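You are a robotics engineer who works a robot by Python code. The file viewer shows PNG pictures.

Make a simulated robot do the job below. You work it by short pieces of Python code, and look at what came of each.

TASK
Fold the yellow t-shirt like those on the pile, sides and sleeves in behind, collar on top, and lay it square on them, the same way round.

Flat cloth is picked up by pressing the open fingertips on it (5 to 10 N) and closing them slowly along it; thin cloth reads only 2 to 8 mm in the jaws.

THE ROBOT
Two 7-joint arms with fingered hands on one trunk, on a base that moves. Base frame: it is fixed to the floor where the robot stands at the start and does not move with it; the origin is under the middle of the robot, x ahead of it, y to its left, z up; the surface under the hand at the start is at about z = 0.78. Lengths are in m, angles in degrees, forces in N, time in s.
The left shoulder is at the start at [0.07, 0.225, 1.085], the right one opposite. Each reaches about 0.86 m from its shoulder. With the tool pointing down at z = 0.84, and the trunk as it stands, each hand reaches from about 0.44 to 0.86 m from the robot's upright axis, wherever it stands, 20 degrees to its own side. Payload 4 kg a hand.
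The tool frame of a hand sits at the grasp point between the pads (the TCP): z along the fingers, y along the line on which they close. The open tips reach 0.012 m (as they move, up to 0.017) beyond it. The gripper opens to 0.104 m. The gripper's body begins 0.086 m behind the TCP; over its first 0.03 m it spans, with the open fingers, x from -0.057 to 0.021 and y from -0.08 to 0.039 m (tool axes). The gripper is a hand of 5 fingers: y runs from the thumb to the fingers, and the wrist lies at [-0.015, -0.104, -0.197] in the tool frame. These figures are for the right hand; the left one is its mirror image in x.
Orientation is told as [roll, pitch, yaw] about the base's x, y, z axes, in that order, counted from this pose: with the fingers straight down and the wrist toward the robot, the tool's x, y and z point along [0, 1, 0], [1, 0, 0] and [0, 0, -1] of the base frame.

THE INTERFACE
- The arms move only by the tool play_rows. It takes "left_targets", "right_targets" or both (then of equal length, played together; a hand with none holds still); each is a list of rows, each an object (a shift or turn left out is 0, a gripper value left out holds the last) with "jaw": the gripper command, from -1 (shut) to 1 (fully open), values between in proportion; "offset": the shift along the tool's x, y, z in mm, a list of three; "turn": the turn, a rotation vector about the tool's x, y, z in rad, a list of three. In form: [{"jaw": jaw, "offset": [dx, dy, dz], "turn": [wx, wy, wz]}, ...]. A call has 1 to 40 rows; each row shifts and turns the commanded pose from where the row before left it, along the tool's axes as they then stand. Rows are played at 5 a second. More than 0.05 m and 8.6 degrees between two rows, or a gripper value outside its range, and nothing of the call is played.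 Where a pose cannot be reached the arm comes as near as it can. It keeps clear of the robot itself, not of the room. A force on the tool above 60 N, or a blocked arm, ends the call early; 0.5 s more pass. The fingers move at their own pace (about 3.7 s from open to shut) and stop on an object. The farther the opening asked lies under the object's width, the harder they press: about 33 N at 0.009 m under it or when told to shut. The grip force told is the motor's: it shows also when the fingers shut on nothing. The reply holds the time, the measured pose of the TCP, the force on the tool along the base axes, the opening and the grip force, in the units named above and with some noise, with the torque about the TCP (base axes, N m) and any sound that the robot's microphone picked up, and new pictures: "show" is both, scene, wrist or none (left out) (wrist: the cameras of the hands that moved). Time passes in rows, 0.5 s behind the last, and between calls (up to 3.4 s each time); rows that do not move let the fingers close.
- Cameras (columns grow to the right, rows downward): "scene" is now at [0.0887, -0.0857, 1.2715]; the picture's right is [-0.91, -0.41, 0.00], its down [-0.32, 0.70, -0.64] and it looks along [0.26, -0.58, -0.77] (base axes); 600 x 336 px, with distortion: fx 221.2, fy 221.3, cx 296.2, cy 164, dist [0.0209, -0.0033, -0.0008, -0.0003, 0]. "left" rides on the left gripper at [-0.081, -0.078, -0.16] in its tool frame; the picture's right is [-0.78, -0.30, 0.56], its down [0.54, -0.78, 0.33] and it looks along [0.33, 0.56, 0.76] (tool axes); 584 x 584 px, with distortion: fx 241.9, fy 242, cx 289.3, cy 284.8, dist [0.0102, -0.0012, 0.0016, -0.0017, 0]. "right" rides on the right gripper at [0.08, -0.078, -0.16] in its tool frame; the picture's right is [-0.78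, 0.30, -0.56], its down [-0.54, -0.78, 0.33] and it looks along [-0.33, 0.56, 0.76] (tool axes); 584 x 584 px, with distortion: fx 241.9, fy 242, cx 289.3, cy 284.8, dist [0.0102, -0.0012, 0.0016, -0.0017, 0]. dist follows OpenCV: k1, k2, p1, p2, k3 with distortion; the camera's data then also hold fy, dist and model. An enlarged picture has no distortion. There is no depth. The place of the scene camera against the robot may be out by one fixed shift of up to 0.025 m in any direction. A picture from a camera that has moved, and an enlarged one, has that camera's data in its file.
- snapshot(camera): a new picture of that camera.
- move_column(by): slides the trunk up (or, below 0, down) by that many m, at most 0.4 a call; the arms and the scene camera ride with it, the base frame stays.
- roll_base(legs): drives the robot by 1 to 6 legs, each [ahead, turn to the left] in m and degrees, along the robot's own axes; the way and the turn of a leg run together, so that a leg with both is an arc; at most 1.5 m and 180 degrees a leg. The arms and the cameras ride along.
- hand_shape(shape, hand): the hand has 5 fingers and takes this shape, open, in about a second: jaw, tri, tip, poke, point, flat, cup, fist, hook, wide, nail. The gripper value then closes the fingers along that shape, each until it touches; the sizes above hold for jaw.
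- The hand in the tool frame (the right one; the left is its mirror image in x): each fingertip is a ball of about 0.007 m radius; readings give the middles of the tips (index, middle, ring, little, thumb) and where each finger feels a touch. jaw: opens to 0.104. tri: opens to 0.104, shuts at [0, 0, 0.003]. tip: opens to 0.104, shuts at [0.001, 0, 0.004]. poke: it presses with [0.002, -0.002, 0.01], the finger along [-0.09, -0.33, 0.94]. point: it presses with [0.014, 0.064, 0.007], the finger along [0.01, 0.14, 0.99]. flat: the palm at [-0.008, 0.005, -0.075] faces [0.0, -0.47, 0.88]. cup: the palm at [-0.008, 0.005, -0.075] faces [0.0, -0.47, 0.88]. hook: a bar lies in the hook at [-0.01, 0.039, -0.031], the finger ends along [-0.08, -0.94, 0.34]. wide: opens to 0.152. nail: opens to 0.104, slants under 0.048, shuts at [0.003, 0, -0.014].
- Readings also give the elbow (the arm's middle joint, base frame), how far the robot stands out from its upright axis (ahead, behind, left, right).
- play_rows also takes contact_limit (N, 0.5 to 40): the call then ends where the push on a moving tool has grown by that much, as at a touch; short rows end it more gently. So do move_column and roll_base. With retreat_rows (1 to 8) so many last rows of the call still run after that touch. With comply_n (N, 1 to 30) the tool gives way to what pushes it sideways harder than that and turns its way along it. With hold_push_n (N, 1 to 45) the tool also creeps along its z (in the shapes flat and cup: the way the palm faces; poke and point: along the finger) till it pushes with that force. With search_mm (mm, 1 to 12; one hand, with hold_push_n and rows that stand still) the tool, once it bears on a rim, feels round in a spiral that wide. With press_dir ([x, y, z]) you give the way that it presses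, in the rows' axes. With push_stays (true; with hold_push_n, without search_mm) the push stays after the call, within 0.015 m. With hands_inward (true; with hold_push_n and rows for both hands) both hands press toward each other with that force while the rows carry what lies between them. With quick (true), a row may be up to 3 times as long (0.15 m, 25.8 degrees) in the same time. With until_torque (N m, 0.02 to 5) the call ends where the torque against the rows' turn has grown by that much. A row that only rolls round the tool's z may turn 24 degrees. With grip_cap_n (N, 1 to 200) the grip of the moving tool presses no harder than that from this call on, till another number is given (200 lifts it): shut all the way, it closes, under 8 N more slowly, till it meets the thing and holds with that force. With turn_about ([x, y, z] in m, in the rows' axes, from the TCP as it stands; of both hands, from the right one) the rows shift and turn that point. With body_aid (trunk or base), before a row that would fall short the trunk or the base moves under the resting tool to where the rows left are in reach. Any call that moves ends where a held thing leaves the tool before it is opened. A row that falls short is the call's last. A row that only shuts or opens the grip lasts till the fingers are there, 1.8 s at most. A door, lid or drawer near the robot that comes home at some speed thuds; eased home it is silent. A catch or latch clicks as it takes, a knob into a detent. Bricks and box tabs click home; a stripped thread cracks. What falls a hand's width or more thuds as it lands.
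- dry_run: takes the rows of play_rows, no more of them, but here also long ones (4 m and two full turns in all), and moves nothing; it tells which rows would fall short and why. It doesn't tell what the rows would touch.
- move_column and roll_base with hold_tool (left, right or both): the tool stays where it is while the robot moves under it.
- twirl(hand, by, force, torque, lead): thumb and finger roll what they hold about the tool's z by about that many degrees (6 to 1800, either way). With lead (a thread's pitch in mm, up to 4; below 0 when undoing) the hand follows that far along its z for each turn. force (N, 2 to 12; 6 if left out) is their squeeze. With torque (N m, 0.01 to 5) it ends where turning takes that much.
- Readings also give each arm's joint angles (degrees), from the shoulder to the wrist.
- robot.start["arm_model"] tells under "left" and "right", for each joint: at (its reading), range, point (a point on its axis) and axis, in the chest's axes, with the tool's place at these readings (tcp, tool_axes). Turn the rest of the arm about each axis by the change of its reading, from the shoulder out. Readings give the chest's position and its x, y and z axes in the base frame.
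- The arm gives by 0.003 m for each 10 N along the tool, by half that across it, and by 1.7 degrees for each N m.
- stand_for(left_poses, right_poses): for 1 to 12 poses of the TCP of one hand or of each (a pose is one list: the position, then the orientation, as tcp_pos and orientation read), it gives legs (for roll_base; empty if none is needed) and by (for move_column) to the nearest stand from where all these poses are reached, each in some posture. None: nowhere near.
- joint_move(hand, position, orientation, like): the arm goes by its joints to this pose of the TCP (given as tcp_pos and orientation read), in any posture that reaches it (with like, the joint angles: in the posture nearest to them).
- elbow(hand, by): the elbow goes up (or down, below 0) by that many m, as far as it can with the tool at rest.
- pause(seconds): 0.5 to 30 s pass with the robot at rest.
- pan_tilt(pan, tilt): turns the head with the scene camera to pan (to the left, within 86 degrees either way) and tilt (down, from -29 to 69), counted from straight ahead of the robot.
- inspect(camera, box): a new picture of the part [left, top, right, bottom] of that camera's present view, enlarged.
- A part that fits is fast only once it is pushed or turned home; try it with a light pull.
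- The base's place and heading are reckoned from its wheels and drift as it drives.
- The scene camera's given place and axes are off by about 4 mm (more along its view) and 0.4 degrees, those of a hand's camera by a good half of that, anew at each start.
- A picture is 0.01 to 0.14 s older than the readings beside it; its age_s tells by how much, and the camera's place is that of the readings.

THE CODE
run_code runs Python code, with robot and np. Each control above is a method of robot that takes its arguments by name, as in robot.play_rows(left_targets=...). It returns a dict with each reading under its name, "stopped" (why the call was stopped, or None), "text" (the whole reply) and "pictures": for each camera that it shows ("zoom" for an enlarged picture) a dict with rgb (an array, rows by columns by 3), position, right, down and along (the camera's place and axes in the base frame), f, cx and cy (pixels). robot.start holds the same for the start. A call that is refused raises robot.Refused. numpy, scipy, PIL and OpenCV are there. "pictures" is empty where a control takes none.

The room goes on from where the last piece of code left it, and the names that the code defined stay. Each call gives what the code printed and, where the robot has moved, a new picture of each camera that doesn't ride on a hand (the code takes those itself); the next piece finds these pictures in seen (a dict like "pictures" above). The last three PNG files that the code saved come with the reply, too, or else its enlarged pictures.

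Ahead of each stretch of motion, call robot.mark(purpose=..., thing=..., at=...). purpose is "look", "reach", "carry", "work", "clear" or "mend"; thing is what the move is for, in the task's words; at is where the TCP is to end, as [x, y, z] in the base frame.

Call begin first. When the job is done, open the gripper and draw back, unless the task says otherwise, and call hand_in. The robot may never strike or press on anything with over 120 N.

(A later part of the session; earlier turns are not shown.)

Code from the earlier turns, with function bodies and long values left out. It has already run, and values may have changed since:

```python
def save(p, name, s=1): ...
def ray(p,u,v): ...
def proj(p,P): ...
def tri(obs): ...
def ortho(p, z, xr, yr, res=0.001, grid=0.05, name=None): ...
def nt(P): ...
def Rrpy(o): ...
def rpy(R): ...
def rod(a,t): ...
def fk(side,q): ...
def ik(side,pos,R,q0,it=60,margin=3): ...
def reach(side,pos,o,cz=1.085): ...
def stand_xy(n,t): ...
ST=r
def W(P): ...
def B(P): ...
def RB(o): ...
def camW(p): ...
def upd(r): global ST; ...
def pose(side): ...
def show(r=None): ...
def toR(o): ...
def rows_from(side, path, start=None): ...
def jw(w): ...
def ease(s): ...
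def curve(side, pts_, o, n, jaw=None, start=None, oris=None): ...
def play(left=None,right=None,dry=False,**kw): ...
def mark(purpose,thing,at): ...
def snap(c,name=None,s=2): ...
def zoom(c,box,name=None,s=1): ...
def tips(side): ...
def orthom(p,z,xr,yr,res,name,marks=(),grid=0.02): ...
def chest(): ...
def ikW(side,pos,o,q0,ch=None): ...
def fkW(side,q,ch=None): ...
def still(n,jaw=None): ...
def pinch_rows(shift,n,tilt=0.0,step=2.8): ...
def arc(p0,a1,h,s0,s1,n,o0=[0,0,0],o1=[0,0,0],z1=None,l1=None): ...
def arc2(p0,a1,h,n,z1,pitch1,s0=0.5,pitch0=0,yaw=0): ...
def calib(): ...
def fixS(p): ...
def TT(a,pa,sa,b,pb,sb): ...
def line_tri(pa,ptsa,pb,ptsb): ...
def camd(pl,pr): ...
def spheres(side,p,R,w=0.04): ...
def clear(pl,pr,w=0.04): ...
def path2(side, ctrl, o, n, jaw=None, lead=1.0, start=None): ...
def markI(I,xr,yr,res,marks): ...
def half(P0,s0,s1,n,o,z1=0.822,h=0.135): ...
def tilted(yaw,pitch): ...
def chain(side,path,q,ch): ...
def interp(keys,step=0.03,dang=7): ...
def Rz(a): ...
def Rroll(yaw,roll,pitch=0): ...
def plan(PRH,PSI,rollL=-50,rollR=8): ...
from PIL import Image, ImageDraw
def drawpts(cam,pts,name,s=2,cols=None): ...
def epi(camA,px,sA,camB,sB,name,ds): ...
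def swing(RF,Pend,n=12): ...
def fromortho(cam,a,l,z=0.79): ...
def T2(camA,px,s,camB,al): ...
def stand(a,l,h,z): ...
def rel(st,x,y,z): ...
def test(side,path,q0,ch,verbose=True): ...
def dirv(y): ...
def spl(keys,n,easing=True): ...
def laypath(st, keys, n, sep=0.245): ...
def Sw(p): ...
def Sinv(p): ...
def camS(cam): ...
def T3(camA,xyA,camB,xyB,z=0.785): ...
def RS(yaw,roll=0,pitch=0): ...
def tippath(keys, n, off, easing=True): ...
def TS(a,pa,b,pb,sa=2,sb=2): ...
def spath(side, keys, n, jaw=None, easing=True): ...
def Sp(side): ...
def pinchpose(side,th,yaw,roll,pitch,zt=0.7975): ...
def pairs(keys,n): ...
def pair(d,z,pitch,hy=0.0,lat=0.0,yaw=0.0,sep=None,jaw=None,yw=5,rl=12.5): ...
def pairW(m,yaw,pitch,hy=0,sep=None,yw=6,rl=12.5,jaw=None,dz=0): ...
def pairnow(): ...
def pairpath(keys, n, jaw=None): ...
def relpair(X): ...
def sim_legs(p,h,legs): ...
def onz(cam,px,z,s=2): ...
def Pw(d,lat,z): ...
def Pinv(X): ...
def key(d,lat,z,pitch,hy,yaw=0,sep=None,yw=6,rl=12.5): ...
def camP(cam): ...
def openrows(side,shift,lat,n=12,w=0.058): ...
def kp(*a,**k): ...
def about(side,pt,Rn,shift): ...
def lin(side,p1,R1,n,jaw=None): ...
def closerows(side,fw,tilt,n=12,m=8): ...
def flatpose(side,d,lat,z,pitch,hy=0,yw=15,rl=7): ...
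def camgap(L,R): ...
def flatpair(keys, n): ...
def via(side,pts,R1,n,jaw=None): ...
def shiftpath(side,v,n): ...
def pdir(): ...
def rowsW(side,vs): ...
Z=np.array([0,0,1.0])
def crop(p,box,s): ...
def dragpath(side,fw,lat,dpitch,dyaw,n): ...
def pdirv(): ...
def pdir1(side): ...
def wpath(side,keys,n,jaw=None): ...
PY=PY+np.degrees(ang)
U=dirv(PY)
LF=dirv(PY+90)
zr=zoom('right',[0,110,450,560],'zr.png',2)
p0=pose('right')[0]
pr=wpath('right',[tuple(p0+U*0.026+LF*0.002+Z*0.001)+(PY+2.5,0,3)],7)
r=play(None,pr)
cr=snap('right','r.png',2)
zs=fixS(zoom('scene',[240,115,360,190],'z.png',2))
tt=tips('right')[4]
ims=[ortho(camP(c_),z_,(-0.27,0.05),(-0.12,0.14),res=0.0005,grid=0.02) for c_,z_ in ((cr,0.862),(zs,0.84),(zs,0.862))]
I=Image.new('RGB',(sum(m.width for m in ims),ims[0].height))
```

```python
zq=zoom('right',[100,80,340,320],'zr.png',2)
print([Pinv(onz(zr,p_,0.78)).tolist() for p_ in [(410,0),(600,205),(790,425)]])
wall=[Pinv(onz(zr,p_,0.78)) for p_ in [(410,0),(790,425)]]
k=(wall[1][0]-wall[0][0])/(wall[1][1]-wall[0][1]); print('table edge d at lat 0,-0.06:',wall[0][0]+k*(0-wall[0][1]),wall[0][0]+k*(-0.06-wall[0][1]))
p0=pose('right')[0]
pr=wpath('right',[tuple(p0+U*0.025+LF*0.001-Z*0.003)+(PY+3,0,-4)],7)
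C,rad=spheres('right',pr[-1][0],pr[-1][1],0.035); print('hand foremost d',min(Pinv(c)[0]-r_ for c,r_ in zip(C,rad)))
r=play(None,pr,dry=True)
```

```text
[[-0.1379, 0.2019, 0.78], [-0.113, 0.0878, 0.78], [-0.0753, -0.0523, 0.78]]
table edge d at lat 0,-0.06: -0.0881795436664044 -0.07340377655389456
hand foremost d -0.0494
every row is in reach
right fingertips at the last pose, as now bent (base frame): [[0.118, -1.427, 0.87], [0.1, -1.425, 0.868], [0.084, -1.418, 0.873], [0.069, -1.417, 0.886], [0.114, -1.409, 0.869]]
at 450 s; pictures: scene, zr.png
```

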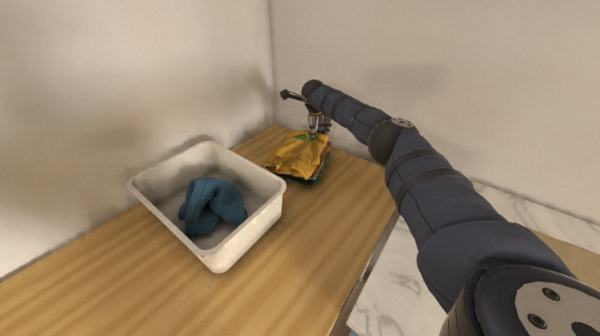

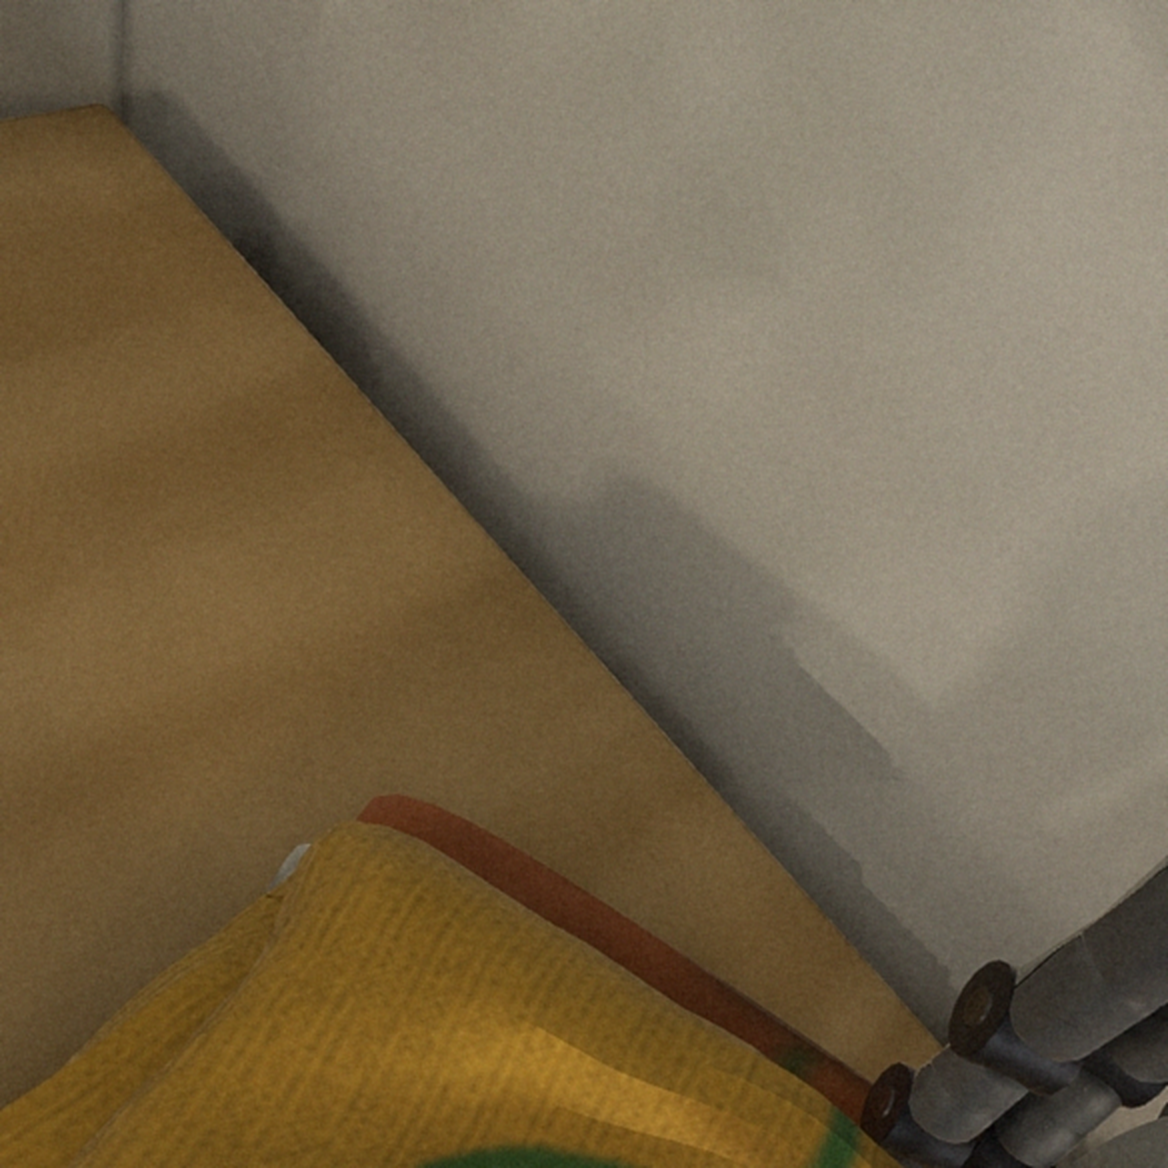

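```python
mark('mend','yellow t-shirt',pr[-1][0])
r=play(None,pr); print(ST['right_fingertips'],Pinv(pose('right')[0]))
zs=fixS(zoom('scene',[240,115,360,190],'z.png',2)); cr=snap('right')
ims=[ortho(camP(c_),z_,(-0.27,0.05),(-0.12,0.14),res=0.0005,grid=0.02) for c_,z_ in ((cr,0.862),(zs,0.845))]
I=Image.new('RGB',(sum(m.width for m in ims),ims[0].height))
for i,m in enumerate(ims): I.paste(m,(i*ims[0].width,0))
I.save('o.png')
```

```text
t 452.2 stopped None
left pos [ 0.7867 -0.0734  1.0573] rpy [-10.1 -40.  -26.3] F [-0.4 -0.3 -0.5] w 0.0 gf 0.0 q [125.1, 74.0, -127.3, 122.4, 18.4, -27.5, 90.5] elb [0.465 0.323 1.176]
right pos [ 0.659  -0.8993  0.8736] rpy [  0.1  -3.9 -73.4] F [-1.   0.5 -0.5] w 0.0 gf 14.8 q [80.1, 41.4, -78.6, 35.4, 47.5, -62.1, 59.3] elb [ 0.335 -0.648  1.084]
stops so far: 1
[[0.0073, 0.0057, 0.0059], [-0.0113, 0.0053, 0.0071], [-0.0283, 0.0, 0.0009], [-0.0432, 0.0024, -0.0112], [0.0016, -0.0118, 0.0042]] [-0.0058 -0.0094  0.8736]
at 452 s; pictures: scene, z.png, o.png
```

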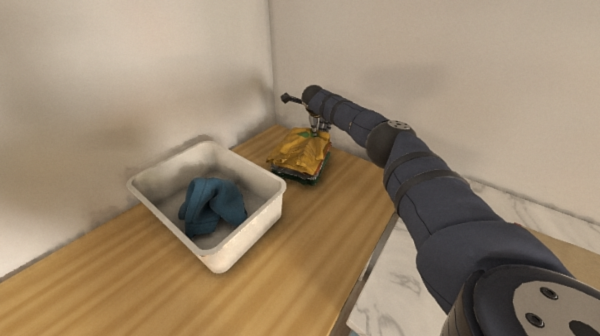

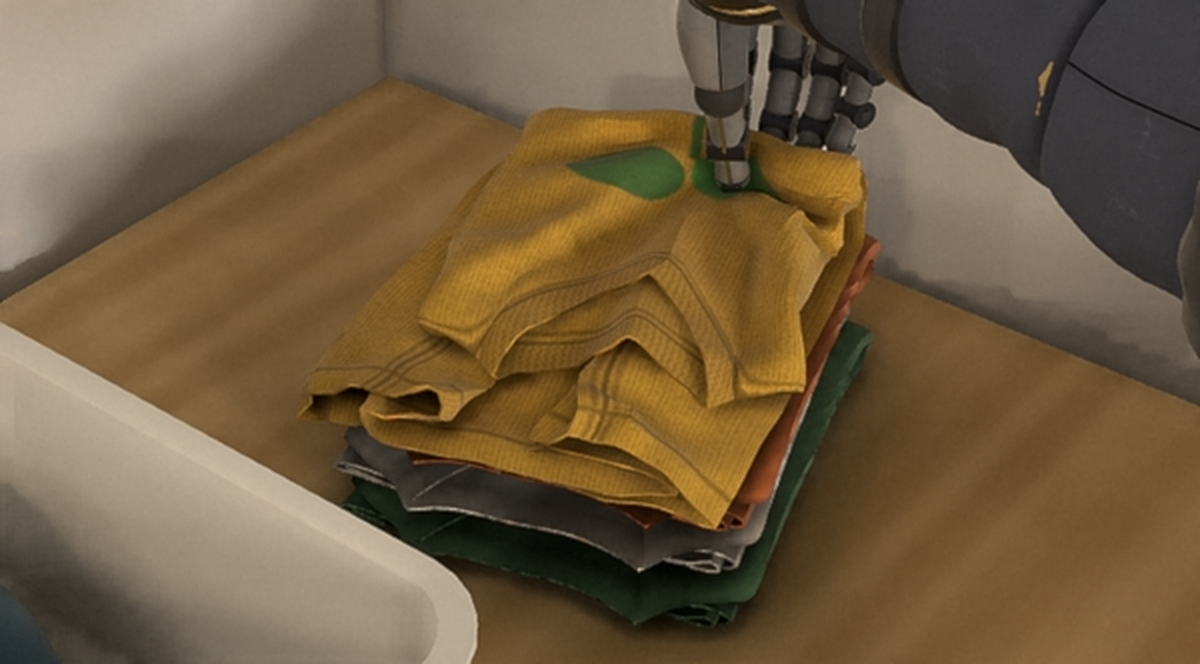

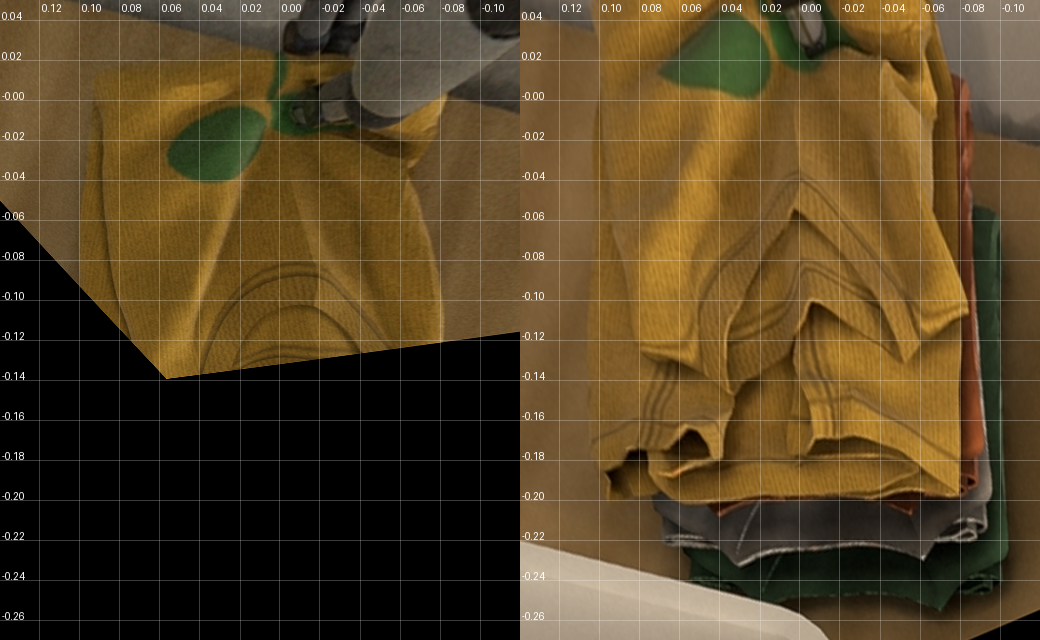

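```python
p0=pose('right')[0]
mark('clear','yellow t-shirt',Pw(0.09,-0.03,0.95))
pr=wpath('right',[tuple(p0-Z*0.002)+(PY+3,0,-4)],6,jw(0.036))
r=play(None,pr); assert r['stopped'] is None
p0=pose('right')[0]
pr=wpath('right',[tuple(p0+Z*0.03)+(PY+3,0,-4),tuple(p0+Z*0.062-U*0.02)+(PY+5,0,-3),tuple(Pw(0.085,-0.035,0.95))+(PY+10,0,0)],12)
r=play(None,pr)
zr=zoom('right',[0,110,450,560],'zr.png',2); zs=fixS(zoom('scene',[240,115,360,190],'z.png',2)); cr=snap('right')
ims=[ortho(camP(c_),z_,(-0.25,0.06),(-0.12,0.14),res=0.0005,grid=0.02) for c_,z_ in ((cr,0.862),(zs,0.862))]
I=Image.new('RGB',(sum(m.width for m in ims),ims[0].height))
for i,m in enumerate(ims): I.paste(m,(i*ims[0].width,0))
I.save('o.png')
```

```text
t 454.3 stopped None
left pos [ 0.7869 -0.0733  1.0572] rpy [-10.1 -40.  -26.3] F [-0.4 -0.1 -0.6] w 0.0 gf 0.0 q [125.1, 74.0, -127.3, 122.4, 18.4, -27.5, 90.5] elb [0.465 0.323 1.176]
right pos [ 0.6593 -0.8996  0.8722] rpy [ -0.4  -4.  -72.9] F [-0.5 -0.  -0.5] w 0.0368 gf 0.1 q [80.0, 41.2, -78.7, 35.1, 47.4, -61.9, 58.9] elb [ 0.336 -0.647  1.084]
stops so far: 1
t 457.2 stopped None
left pos [ 0.7869 -0.0733  1.0572] rpy [-10.1 -40.  -26.3] F [-0.1 -0.4 -1.3] w 0.0 gf 0.1 q [125.0, 74.0, -127.3, 122.4, 18.3, -27.5, 90.5] elb [0.465 0.323 1.176]
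right pos [ 0.6122 -0.8167  0.9492] rpy [  0.1  -0.3 -66.4] F [ 0.8  0.7 -1.8] w 0.0368 gf 0.1 q [84.6, 58.8, -77.6, 74.0, 51.7, -80.0, 64.9] elb [ 0.249 -0.693  1.112]
stops so far: 1
at 457 s; pictures: scene, zr.png, z.png, o.png
```

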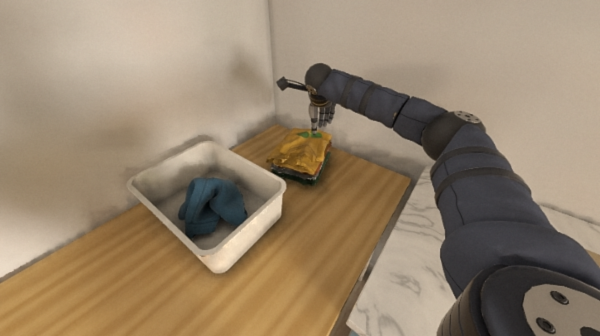

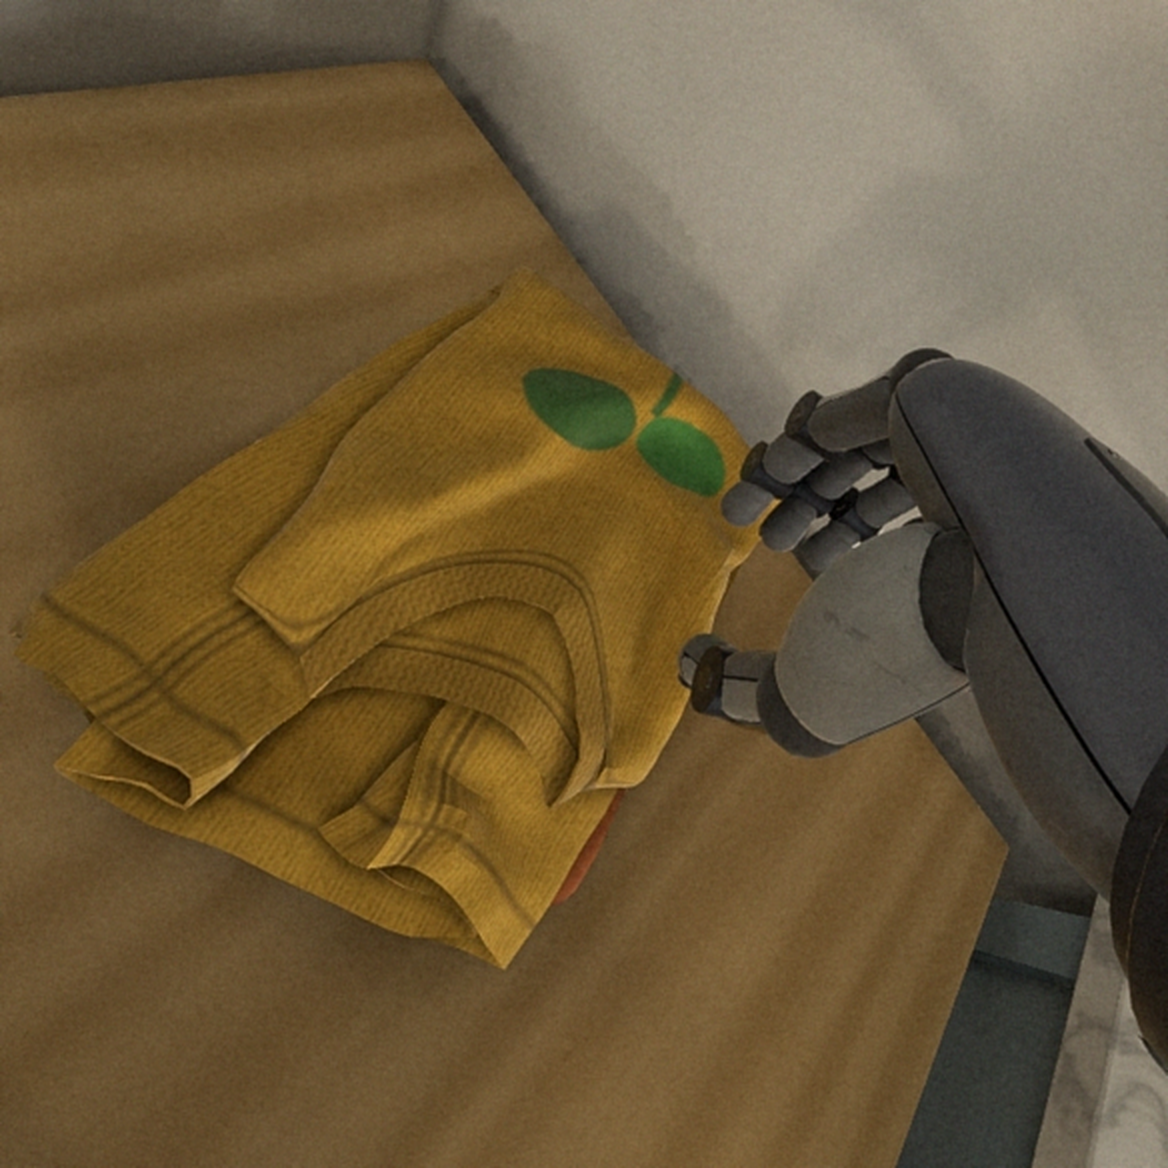

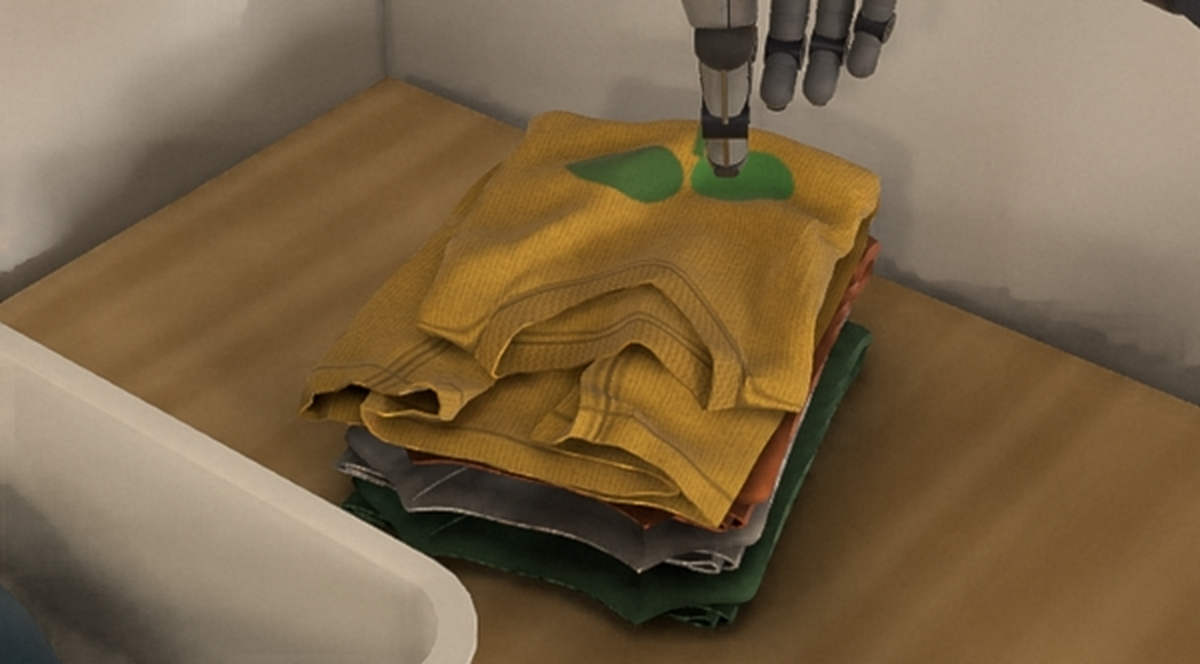

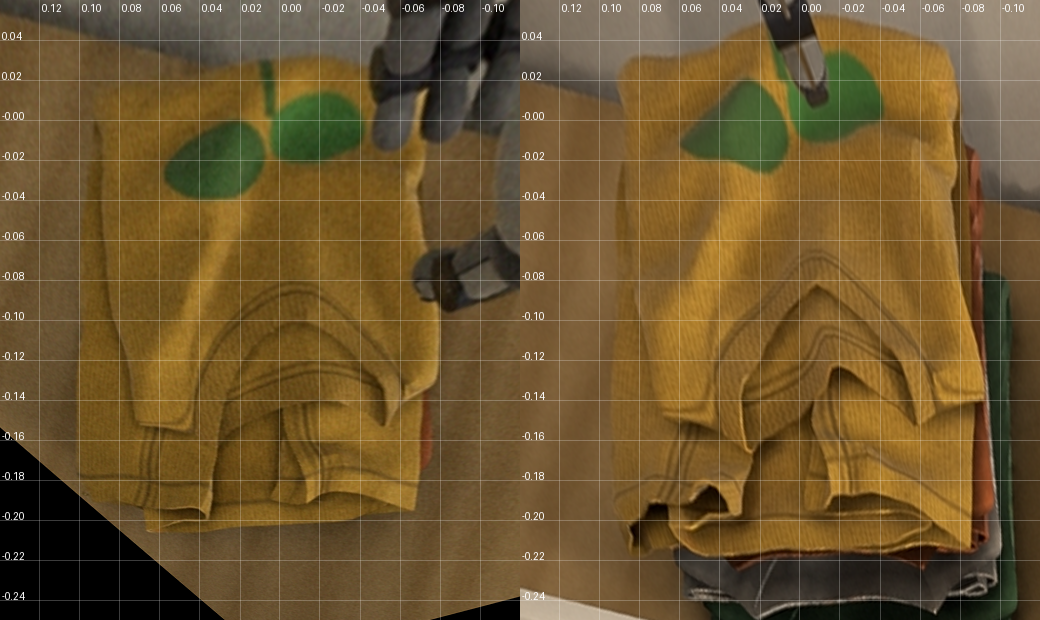

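```python
for nm,pa,pb in [('neckR',(550,806),(707,409)),('neckL',(311,695),(494,377)),('shR',(637,783),(803,411)),('shL',(236,590),(418,327)),('hemR',(505,968),(718,528)),('flapL',(188,806),(450,420)),('front band',(553,613),(652,283))]:
    X,e=TT(zr,pa,2,zs,pb,2); print(nm,Pinv(X),e,[Pinv(onz(zr,pa,z_))[:2].tolist() for z_ in (0.86,0.875)])
yw=PY+90+7
Rs=Rroll(yw,0,0); mid=(Pw(0.119,-0.064,0)+Pw(0.1325,0.053,0))/2; Ps=mid+Z*0.862
print('thumb',Pinv(Ps+Rs@[0,-0.06,0.002]),'index',Pinv(Ps+Rs@[0.006,0.059,0.003]))
pr=wpath('right',[tuple(Pw(0.105,-0.022,0.945))+(-22,0,0),tuple(Ps+Z*0.05)+(yw,0,0)],17,1)
full=pr+[(Ps,Rs,None),(Ps-U*0.05+LF*0.01,Rroll(yw-6,0,0),None)]
Q,E=test('right',full,ST['right_joint angles'],chest()); print(Q[[0,5,10,16,17,18]].round())
r=play(None,full,dry=True)
```

```text
neckR [ 0.1506 -0.0556  0.8589] 0.0028 [[0.1523, -0.0528], [0.1537, -0.0478]]
neckL [0.162  0.0301 0.8575] 0.0025 [[0.1632, 0.0323], [0.164, 0.0322]]
shR [ 0.1257 -0.0865  0.848 ] 0.0039 [[0.1304, -0.0778], [0.1332, -0.0713]]
shL [0.1512 0.0677 0.8642] 0.0015 [[0.1514, 0.0698], [0.1529, 0.0674]]
hemR [ 0.1951 -0.0772  0.8419] 0.0024 [[0.1949, -0.0679], [0.1938, -0.0619]]
flapL [0.1977 0.033  0.8618] 0.0033 [[0.1992, 0.0361], [0.1979, 0.0357]]
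front band [ 0.1019 -0.0131  0.8749] 0.003 [[0.0991, -0.0131], [0.1038, -0.0105]]
thumb [ 0.1184 -0.0651  0.86  ] index [0.1389 0.0523 0.859 ]
right err [0.] margin [ 86.  78.  70.  50.  59.  37. 111.] qend [ 70.  61. -71.  71.  98. -55. -29.]
[[ 84.  60. -77.  75.  53. -78.  61.]
 [ 82.  64. -75.  74.  72. -62.  21.]
 [ 79.  61. -70.  63.  95. -62. -24.]
 [ 77.  56. -68.  53. 104. -68. -47.]
 [ 72.  55. -68.  52. 105. -63. -50.]
 [ 70.  61. -71.  71.  98. -55. -29.]]
every row is in reach
right fingertips at the last pose, as now bent (base frame): [[0.182, -1.242, 0.858], [0.18, -1.259, 0.858], [0.178, -1.275, 0.862], [0.177, -1.291, 0.874], [0.131, -1.24, 0.86]]
at 457 s; pictures: scene
```

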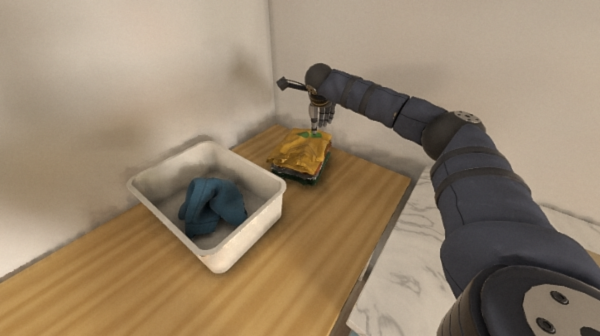

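```python
mark('work','yellow t-shirt',Ps)
r=play(None,pr); print(np.array([Pinv(t) for t in tips('right')]))
zr=zoom('right',[60,120,480,540],'zr.png',2); zs=fixS(zoom('scene',[240,115,360,190],'z.png',2))
orthom(camP(zr),0.863,(-0.23,0.04),(-0.11,0.12),0.0003,'o.png',[(-Pinv(t)[0],Pinv(t)[1]) for t in tips('right')])
```

```text
t 460.9 stopped None
left pos [ 0.7869 -0.0734  1.0572] rpy [-10.1 -40.  -26.3] F [-0.6  0.1 -1.7] w 0.0 gf 0.0 q [125.3, 74.0, -127.4, 122.4, 18.6, -27.5, 90.3] elb [0.465 0.323 1.176]
right pos [ 0.6316 -0.7704  0.912 ] rpy [ 0.2  0.  20.6] F [-0.9  0.7  0.2] w 0.0959 gf 0.1 q [76.5, 55.8, -66.2, 53.0, 102.6, -68.7, -46.6] elb [ 0.261 -0.687  1.085]
stops so far: 1
[[ 0.1392  0.0531  0.9093]
 [ 0.1218  0.0548  0.9083]
 [ 0.1046  0.0565  0.9122]
 [ 0.0891  0.0559  0.9312]
 [ 0.1191 -0.0648  0.9104]]
at 463 s; pictures: scene, zr.png, z.png, o.png
```

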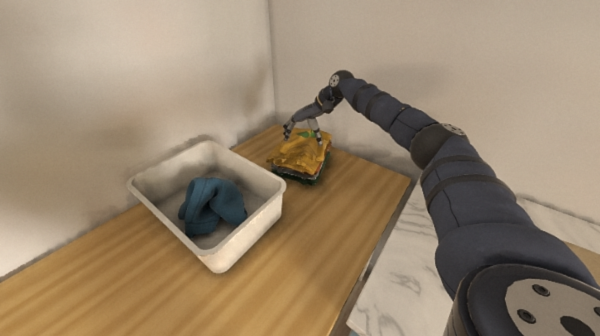

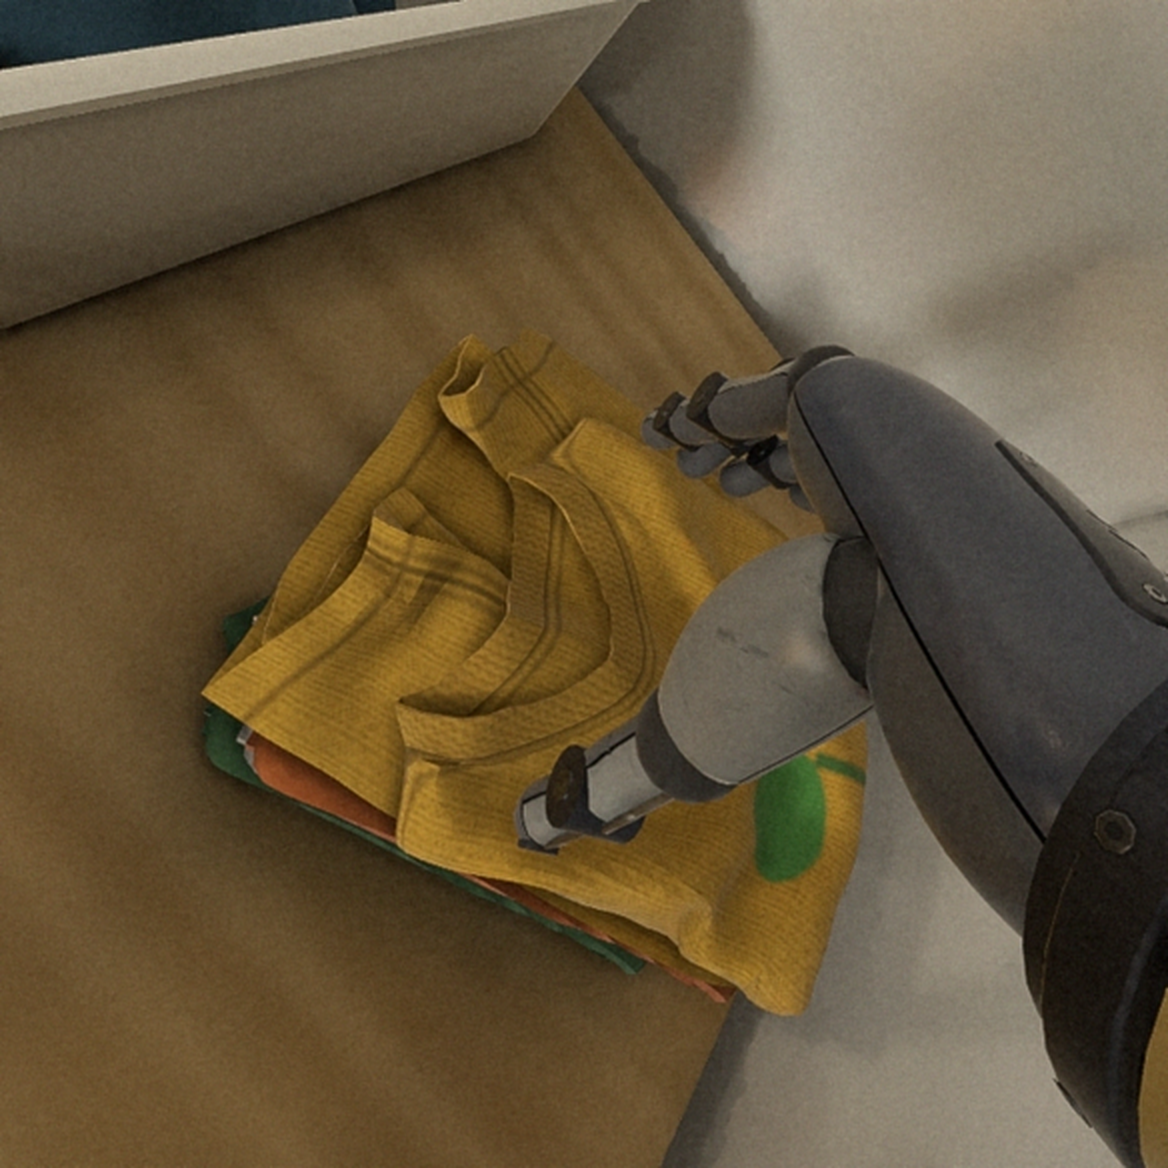

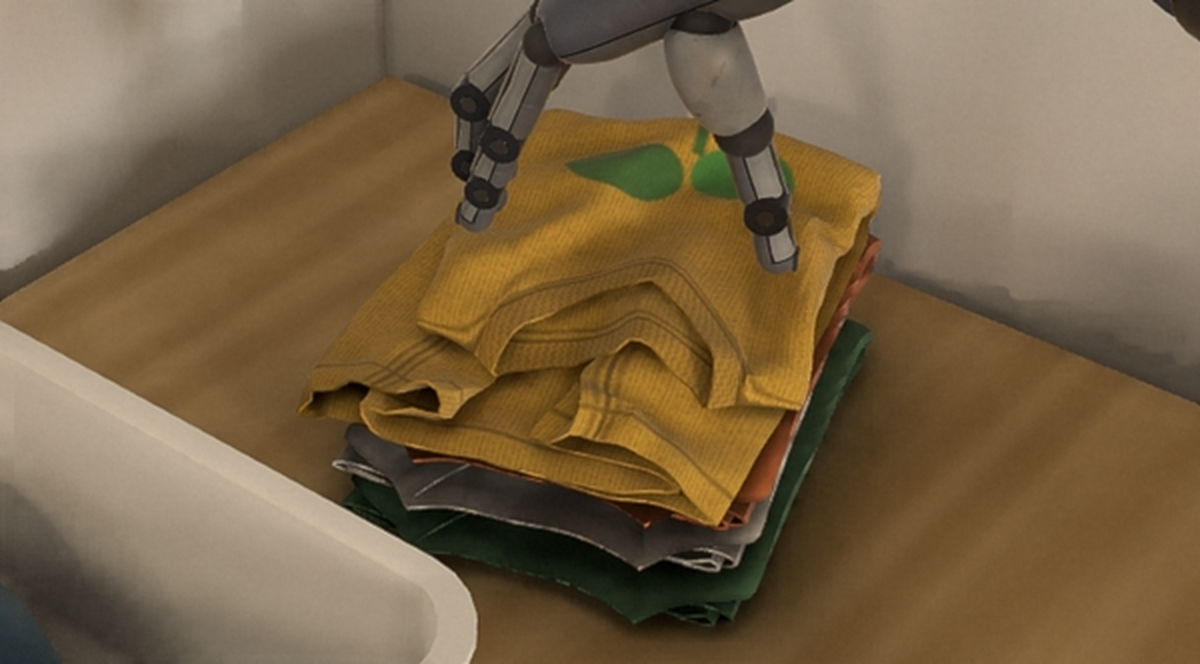

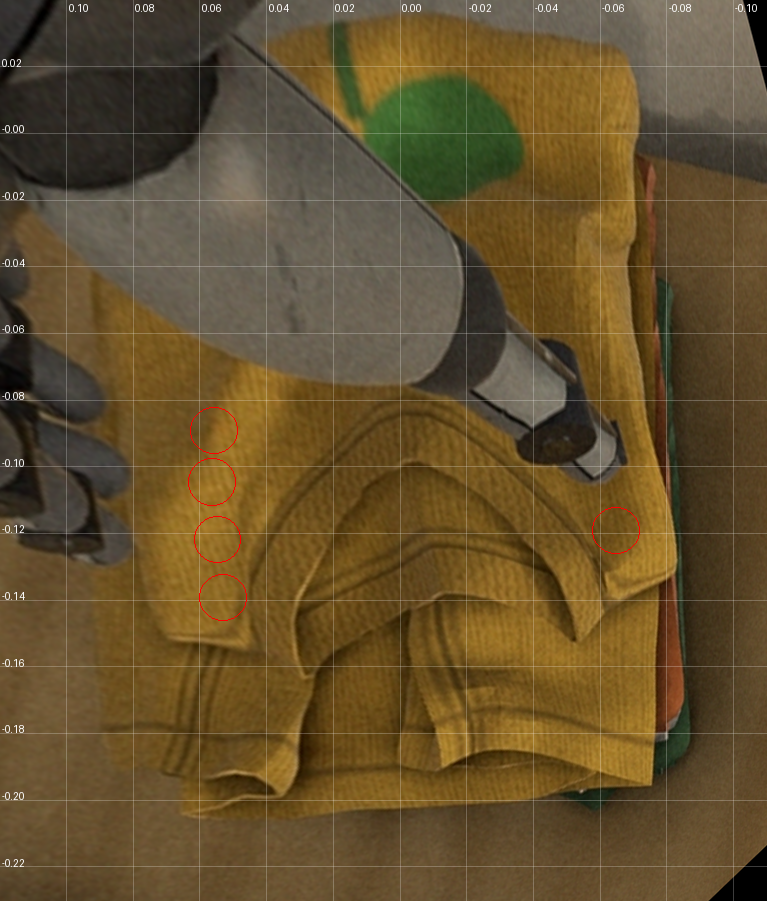

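```python
Rs=Rroll(yw,0,-1.5)
pr=lin('right',mid+Z*0.864+LF*0.001,Rs,8)
mark('work','yellow t-shirt',Ps-U*0.05+LF*0.01)
r=play(None,pr); assert r['stopped'] is None
r=upd(robot.play_rows(right_targets=still(6),hold_push_n=6)); show(r); print(r['right_mean force'],r['right_ft_torque'],ST['right_fingertips']); print(np.array([Pinv(t) for t in tips('right')]))
zs0=fixS(zoom('scene',[240,115,360,190],'z0.png',2))
```

```text
t 465.7 stopped None
left pos [ 0.7866 -0.0733  1.0574] rpy [-10.1 -40.  -26.3] F [-1.3  0.4 -2.1] w 0.0 gf 0.0 q [124.8, 74.0, -127.3, 122.4, 18.0, -27.5, 90.7] elb [0.465 0.323 1.177]
right pos [ 0.6327 -0.7708  0.8647] rpy [ 0.1 -1.2 21.1] F [ 0.  -0.8  0.7] w 0.0959 gf 0.0 q [71.0, 55.1, -66.3, 51.3, 105.6, -63.2, -51.4] elb [ 0.26  -0.684  1.068]
stops so far: 1
t 467.4 stopped None
left pos [ 0.7861 -0.0728  1.0576] rpy [-10.2 -40.  -26.3] F [-1.3  0.5 -1.8] w 0.0 gf 0.0 q [124.8, 74.0, -127.3, 122.4, 18.0, -27.5, 90.7] elb [0.465 0.323 1.177]
right pos [ 0.6329 -0.7706  0.8592] rpy [-0.2 -1.7 20.9] F [-0.7 -1.4  4.5] w 0.0955 gf 0.0 q [70.0, 55.1, -65.8, 51.3, 105.9, -62.2, -52.0] elb [ 0.258 -0.684  1.064]
stops so far: 1
[-0.88, -0.8, 2.28] [0.07, -0.13, 0.15] [[0.0062, 0.0597, 0.0027], [-0.0113, 0.0593, 0.0037], [-0.0286, 0.0589, -0.0003], [-0.0438, 0.0565, -0.0194], [-0.0004, -0.0598, 0.0006]]
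[[ 0.139   0.0543  0.8583]
 [ 0.1216  0.0561  0.8573]
 [ 0.1044  0.0578  0.8613]
 [ 0.089   0.0567  0.8804]
 [ 0.1176 -0.0635  0.8568]]
at 468 s; pictures: scene, z0.png
```

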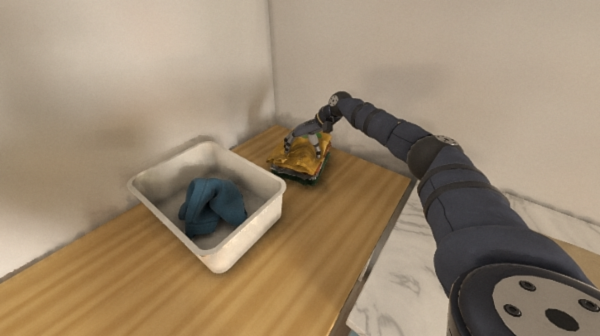

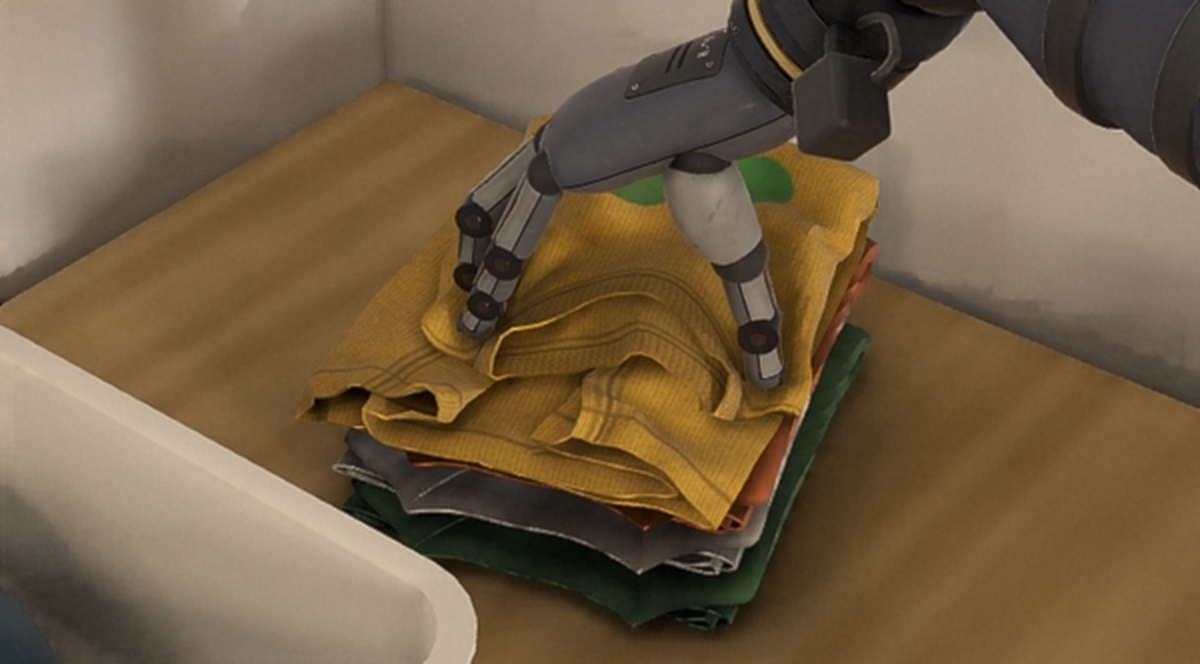

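```python
p0,R0=pose('right')
pr=lin('right',p0-U*0.026+LF*0.004,Rz(-3)@R0,9)
r=play(None,pr,hold_push_n=5); print(ST['right_fingertips']); print(np.array([Pinv(t) for t in tips('right')]))
zr=zoom('right',[60,120,480,540],'zr.png',2); zs=fixS(zoom('scene',[240,115,360,190],'z.png',2))
orthom(camP(zr),0.858,(-0.24,0.04),(-0.11,0.12),0.0003,'o.png',[(-Pinv(t)[0],Pinv(t)[1]) for t in tips('right')])
```

```text
t 473.7 stopped None
left pos [ 0.7862 -0.0731  1.0577] rpy [-10.1 -40.  -26.3] F [-1.3  0.4 -1.9] w 0.0 gf 0.1 q [124.9, 74.0, -127.3, 122.4, 18.0, -27.5, 90.7] elb [0.465 0.323 1.177]
right pos [ 0.6311 -0.7464  0.8579] rpy [-0.2 -2.1 17.6] F [-0.3 -4.1  4.4] w 0.0902 gf 0.0 q [67.9, 59.0, -66.7, 62.5, 102.6, -56.7, -41.1] elb [ 0.236 -0.691  1.064]
stops so far: 1
[[0.0053, 0.0485, 0.0042], [-0.0109, 0.0604, 0.0033], [-0.0268, 0.0593, 0.0009], [-0.0438, 0.0565, -0.0194], [0.002, -0.0557, 0.0013]]
[[ 0.1579  0.0479  0.8555]
 [ 0.1425  0.0608  0.8569]
 [ 0.1266  0.0607  0.8593]
 [ 0.1095  0.0583  0.8795]
 [ 0.1476 -0.0559  0.8546]]
at 476 s; pictures: scene, zr.png, z.png, o.png
```

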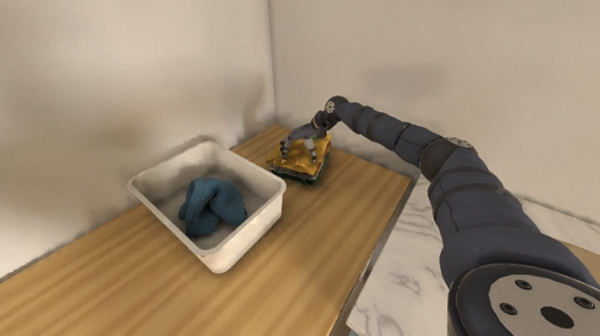

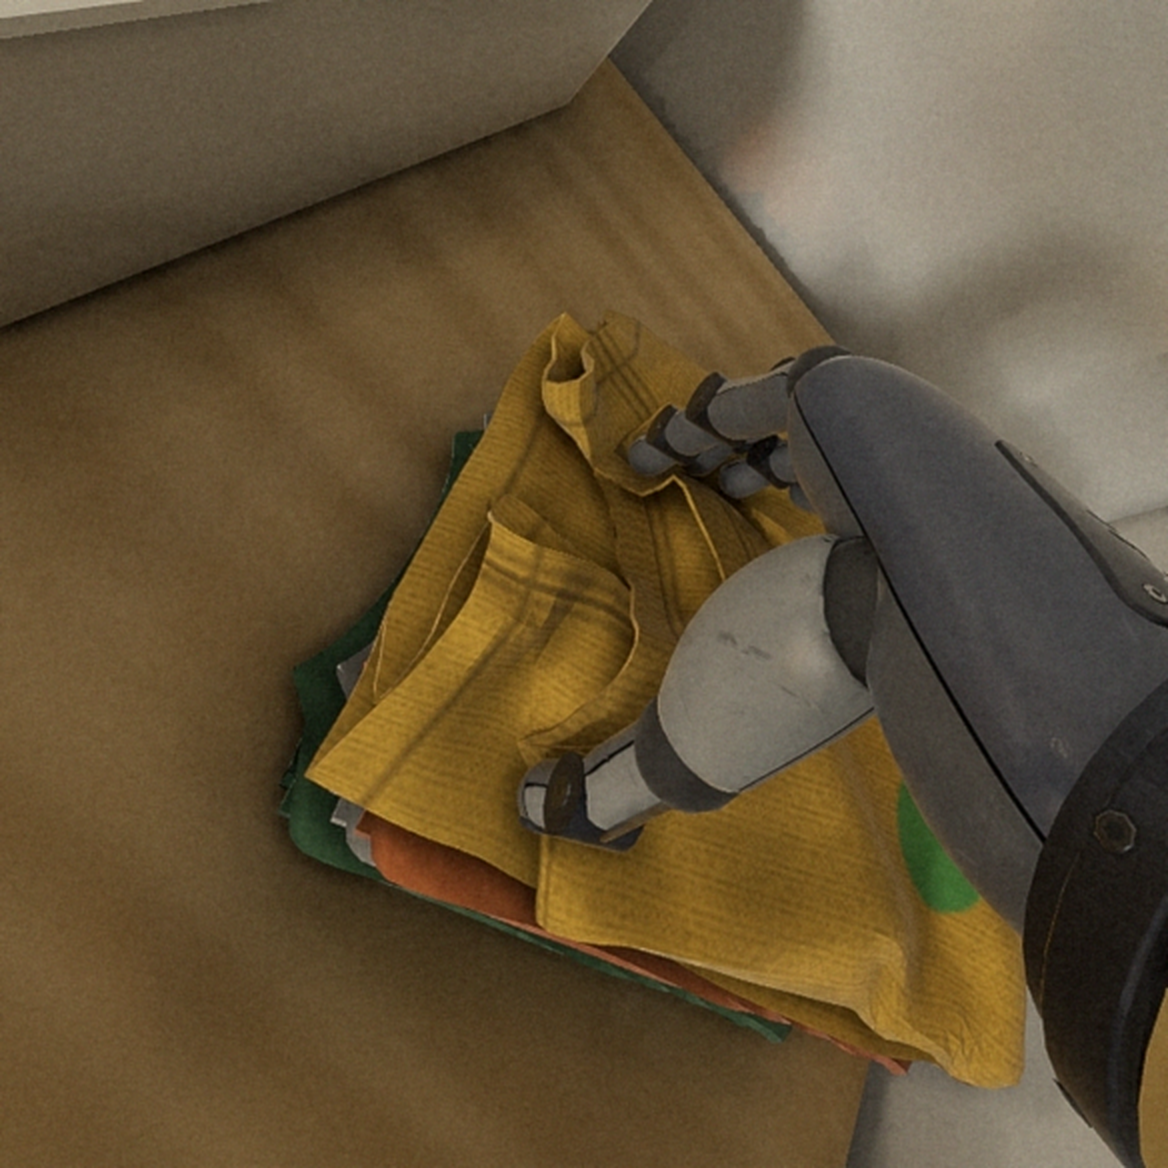

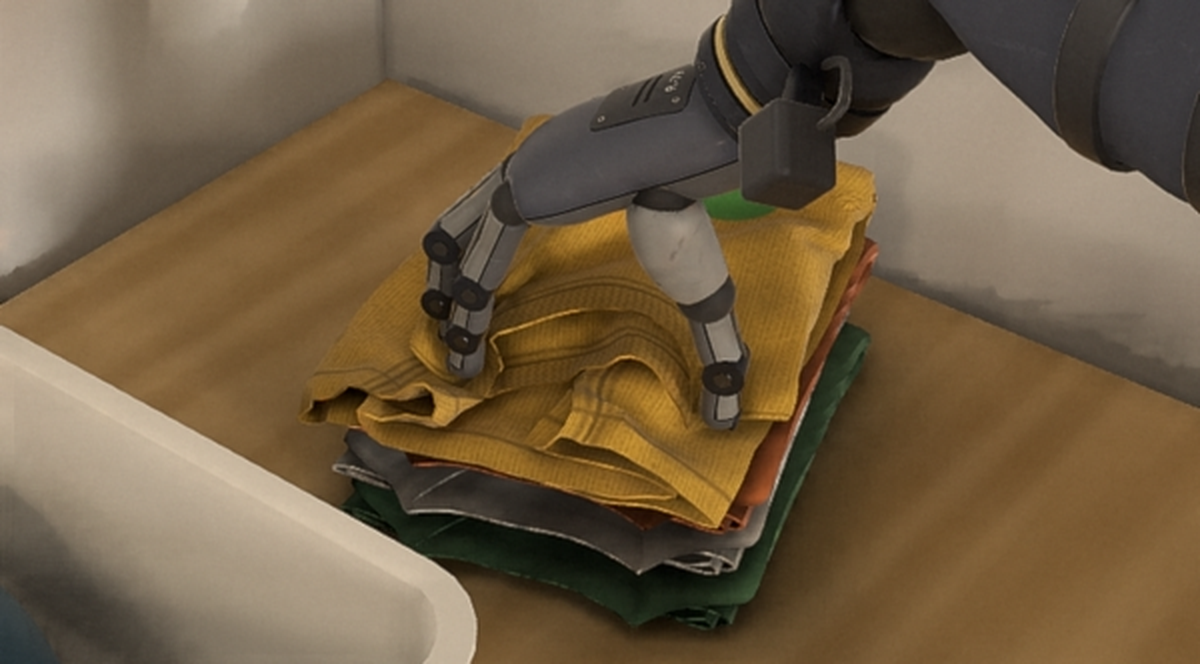

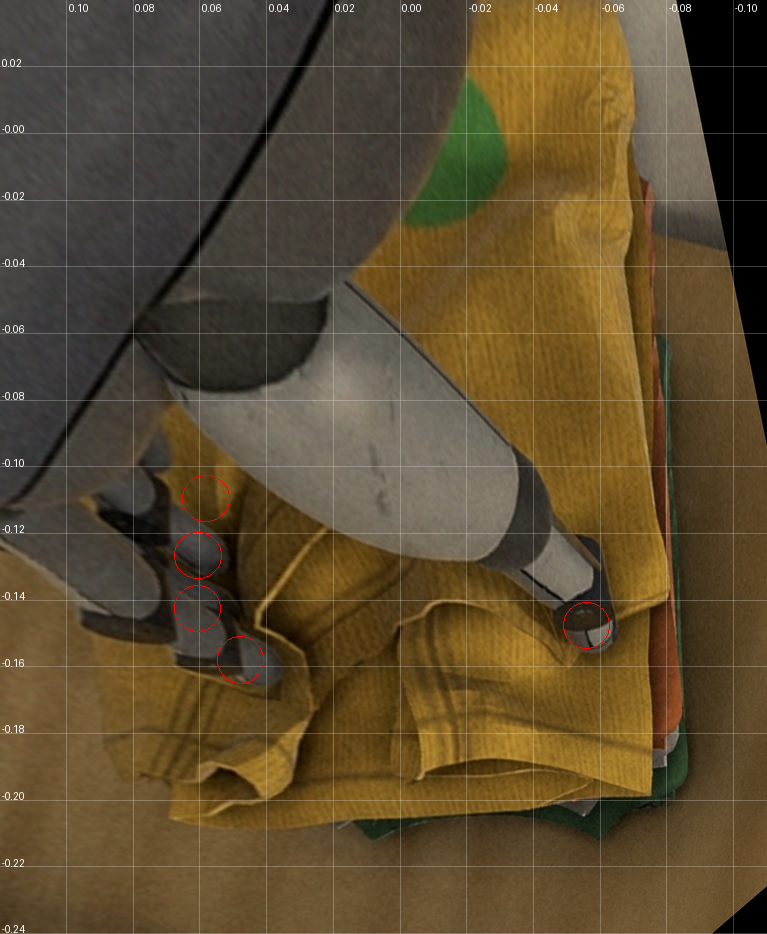

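```python
p0,R0=pose('right'); e=rpy(R0)
pr=wpath('right',[tuple(p0+Z*0.035)+(e[2]-3,0,-2),tuple(p0+Z*0.072+U*0.003)+(-25,0,-3),tuple(Pw(0.135,-0.005,0.94))+(PY+8,0,-4)],19)
pr=[(p,R,(None if i<6 else jw(0.04))) for i,(p,R,_) in enumerate(pr)]
r=play(None,pr,dry=True); assert 'every row is in reach' in r['text']
mark('mend','yellow t-shirt',pr[-1][0])
r=play(None,pr)
zr=zoom('right',[0,110,450,560],'zr.png',2); zs=fixS(zoom('scene',[240,115,360,190],'z.png',2))
orthom(camP(zr),0.862,(-0.23,0.05),(-0.11,0.12),0.0003,'o.png',[(-Pinv(t)[0],Pinv(t)[1]) for t in tips('right')])
```

```text
every row is in reach
right fingertips at the last pose, as now bent (base frame): [[0.146, -1.332, 0.935], [0.129, -1.34, 0.936], [0.113, -1.339, 0.94], [0.097, -1.335, 0.959], [0.143, -1.226, 0.932]]
Traceback (most recent call last):
  File "code205", line 6, in <module>
    r=play(None,pr)
  File "code16", line 45, in play
    r=upd(robot.play_rows(**a,**kw)); show(r); return r
          ~~~~~~~~~~~~~~~^^^^^^^^^^
Refused: row 16 steps farther than a row can; nothing moved
at 480 s; pictures: scene
```

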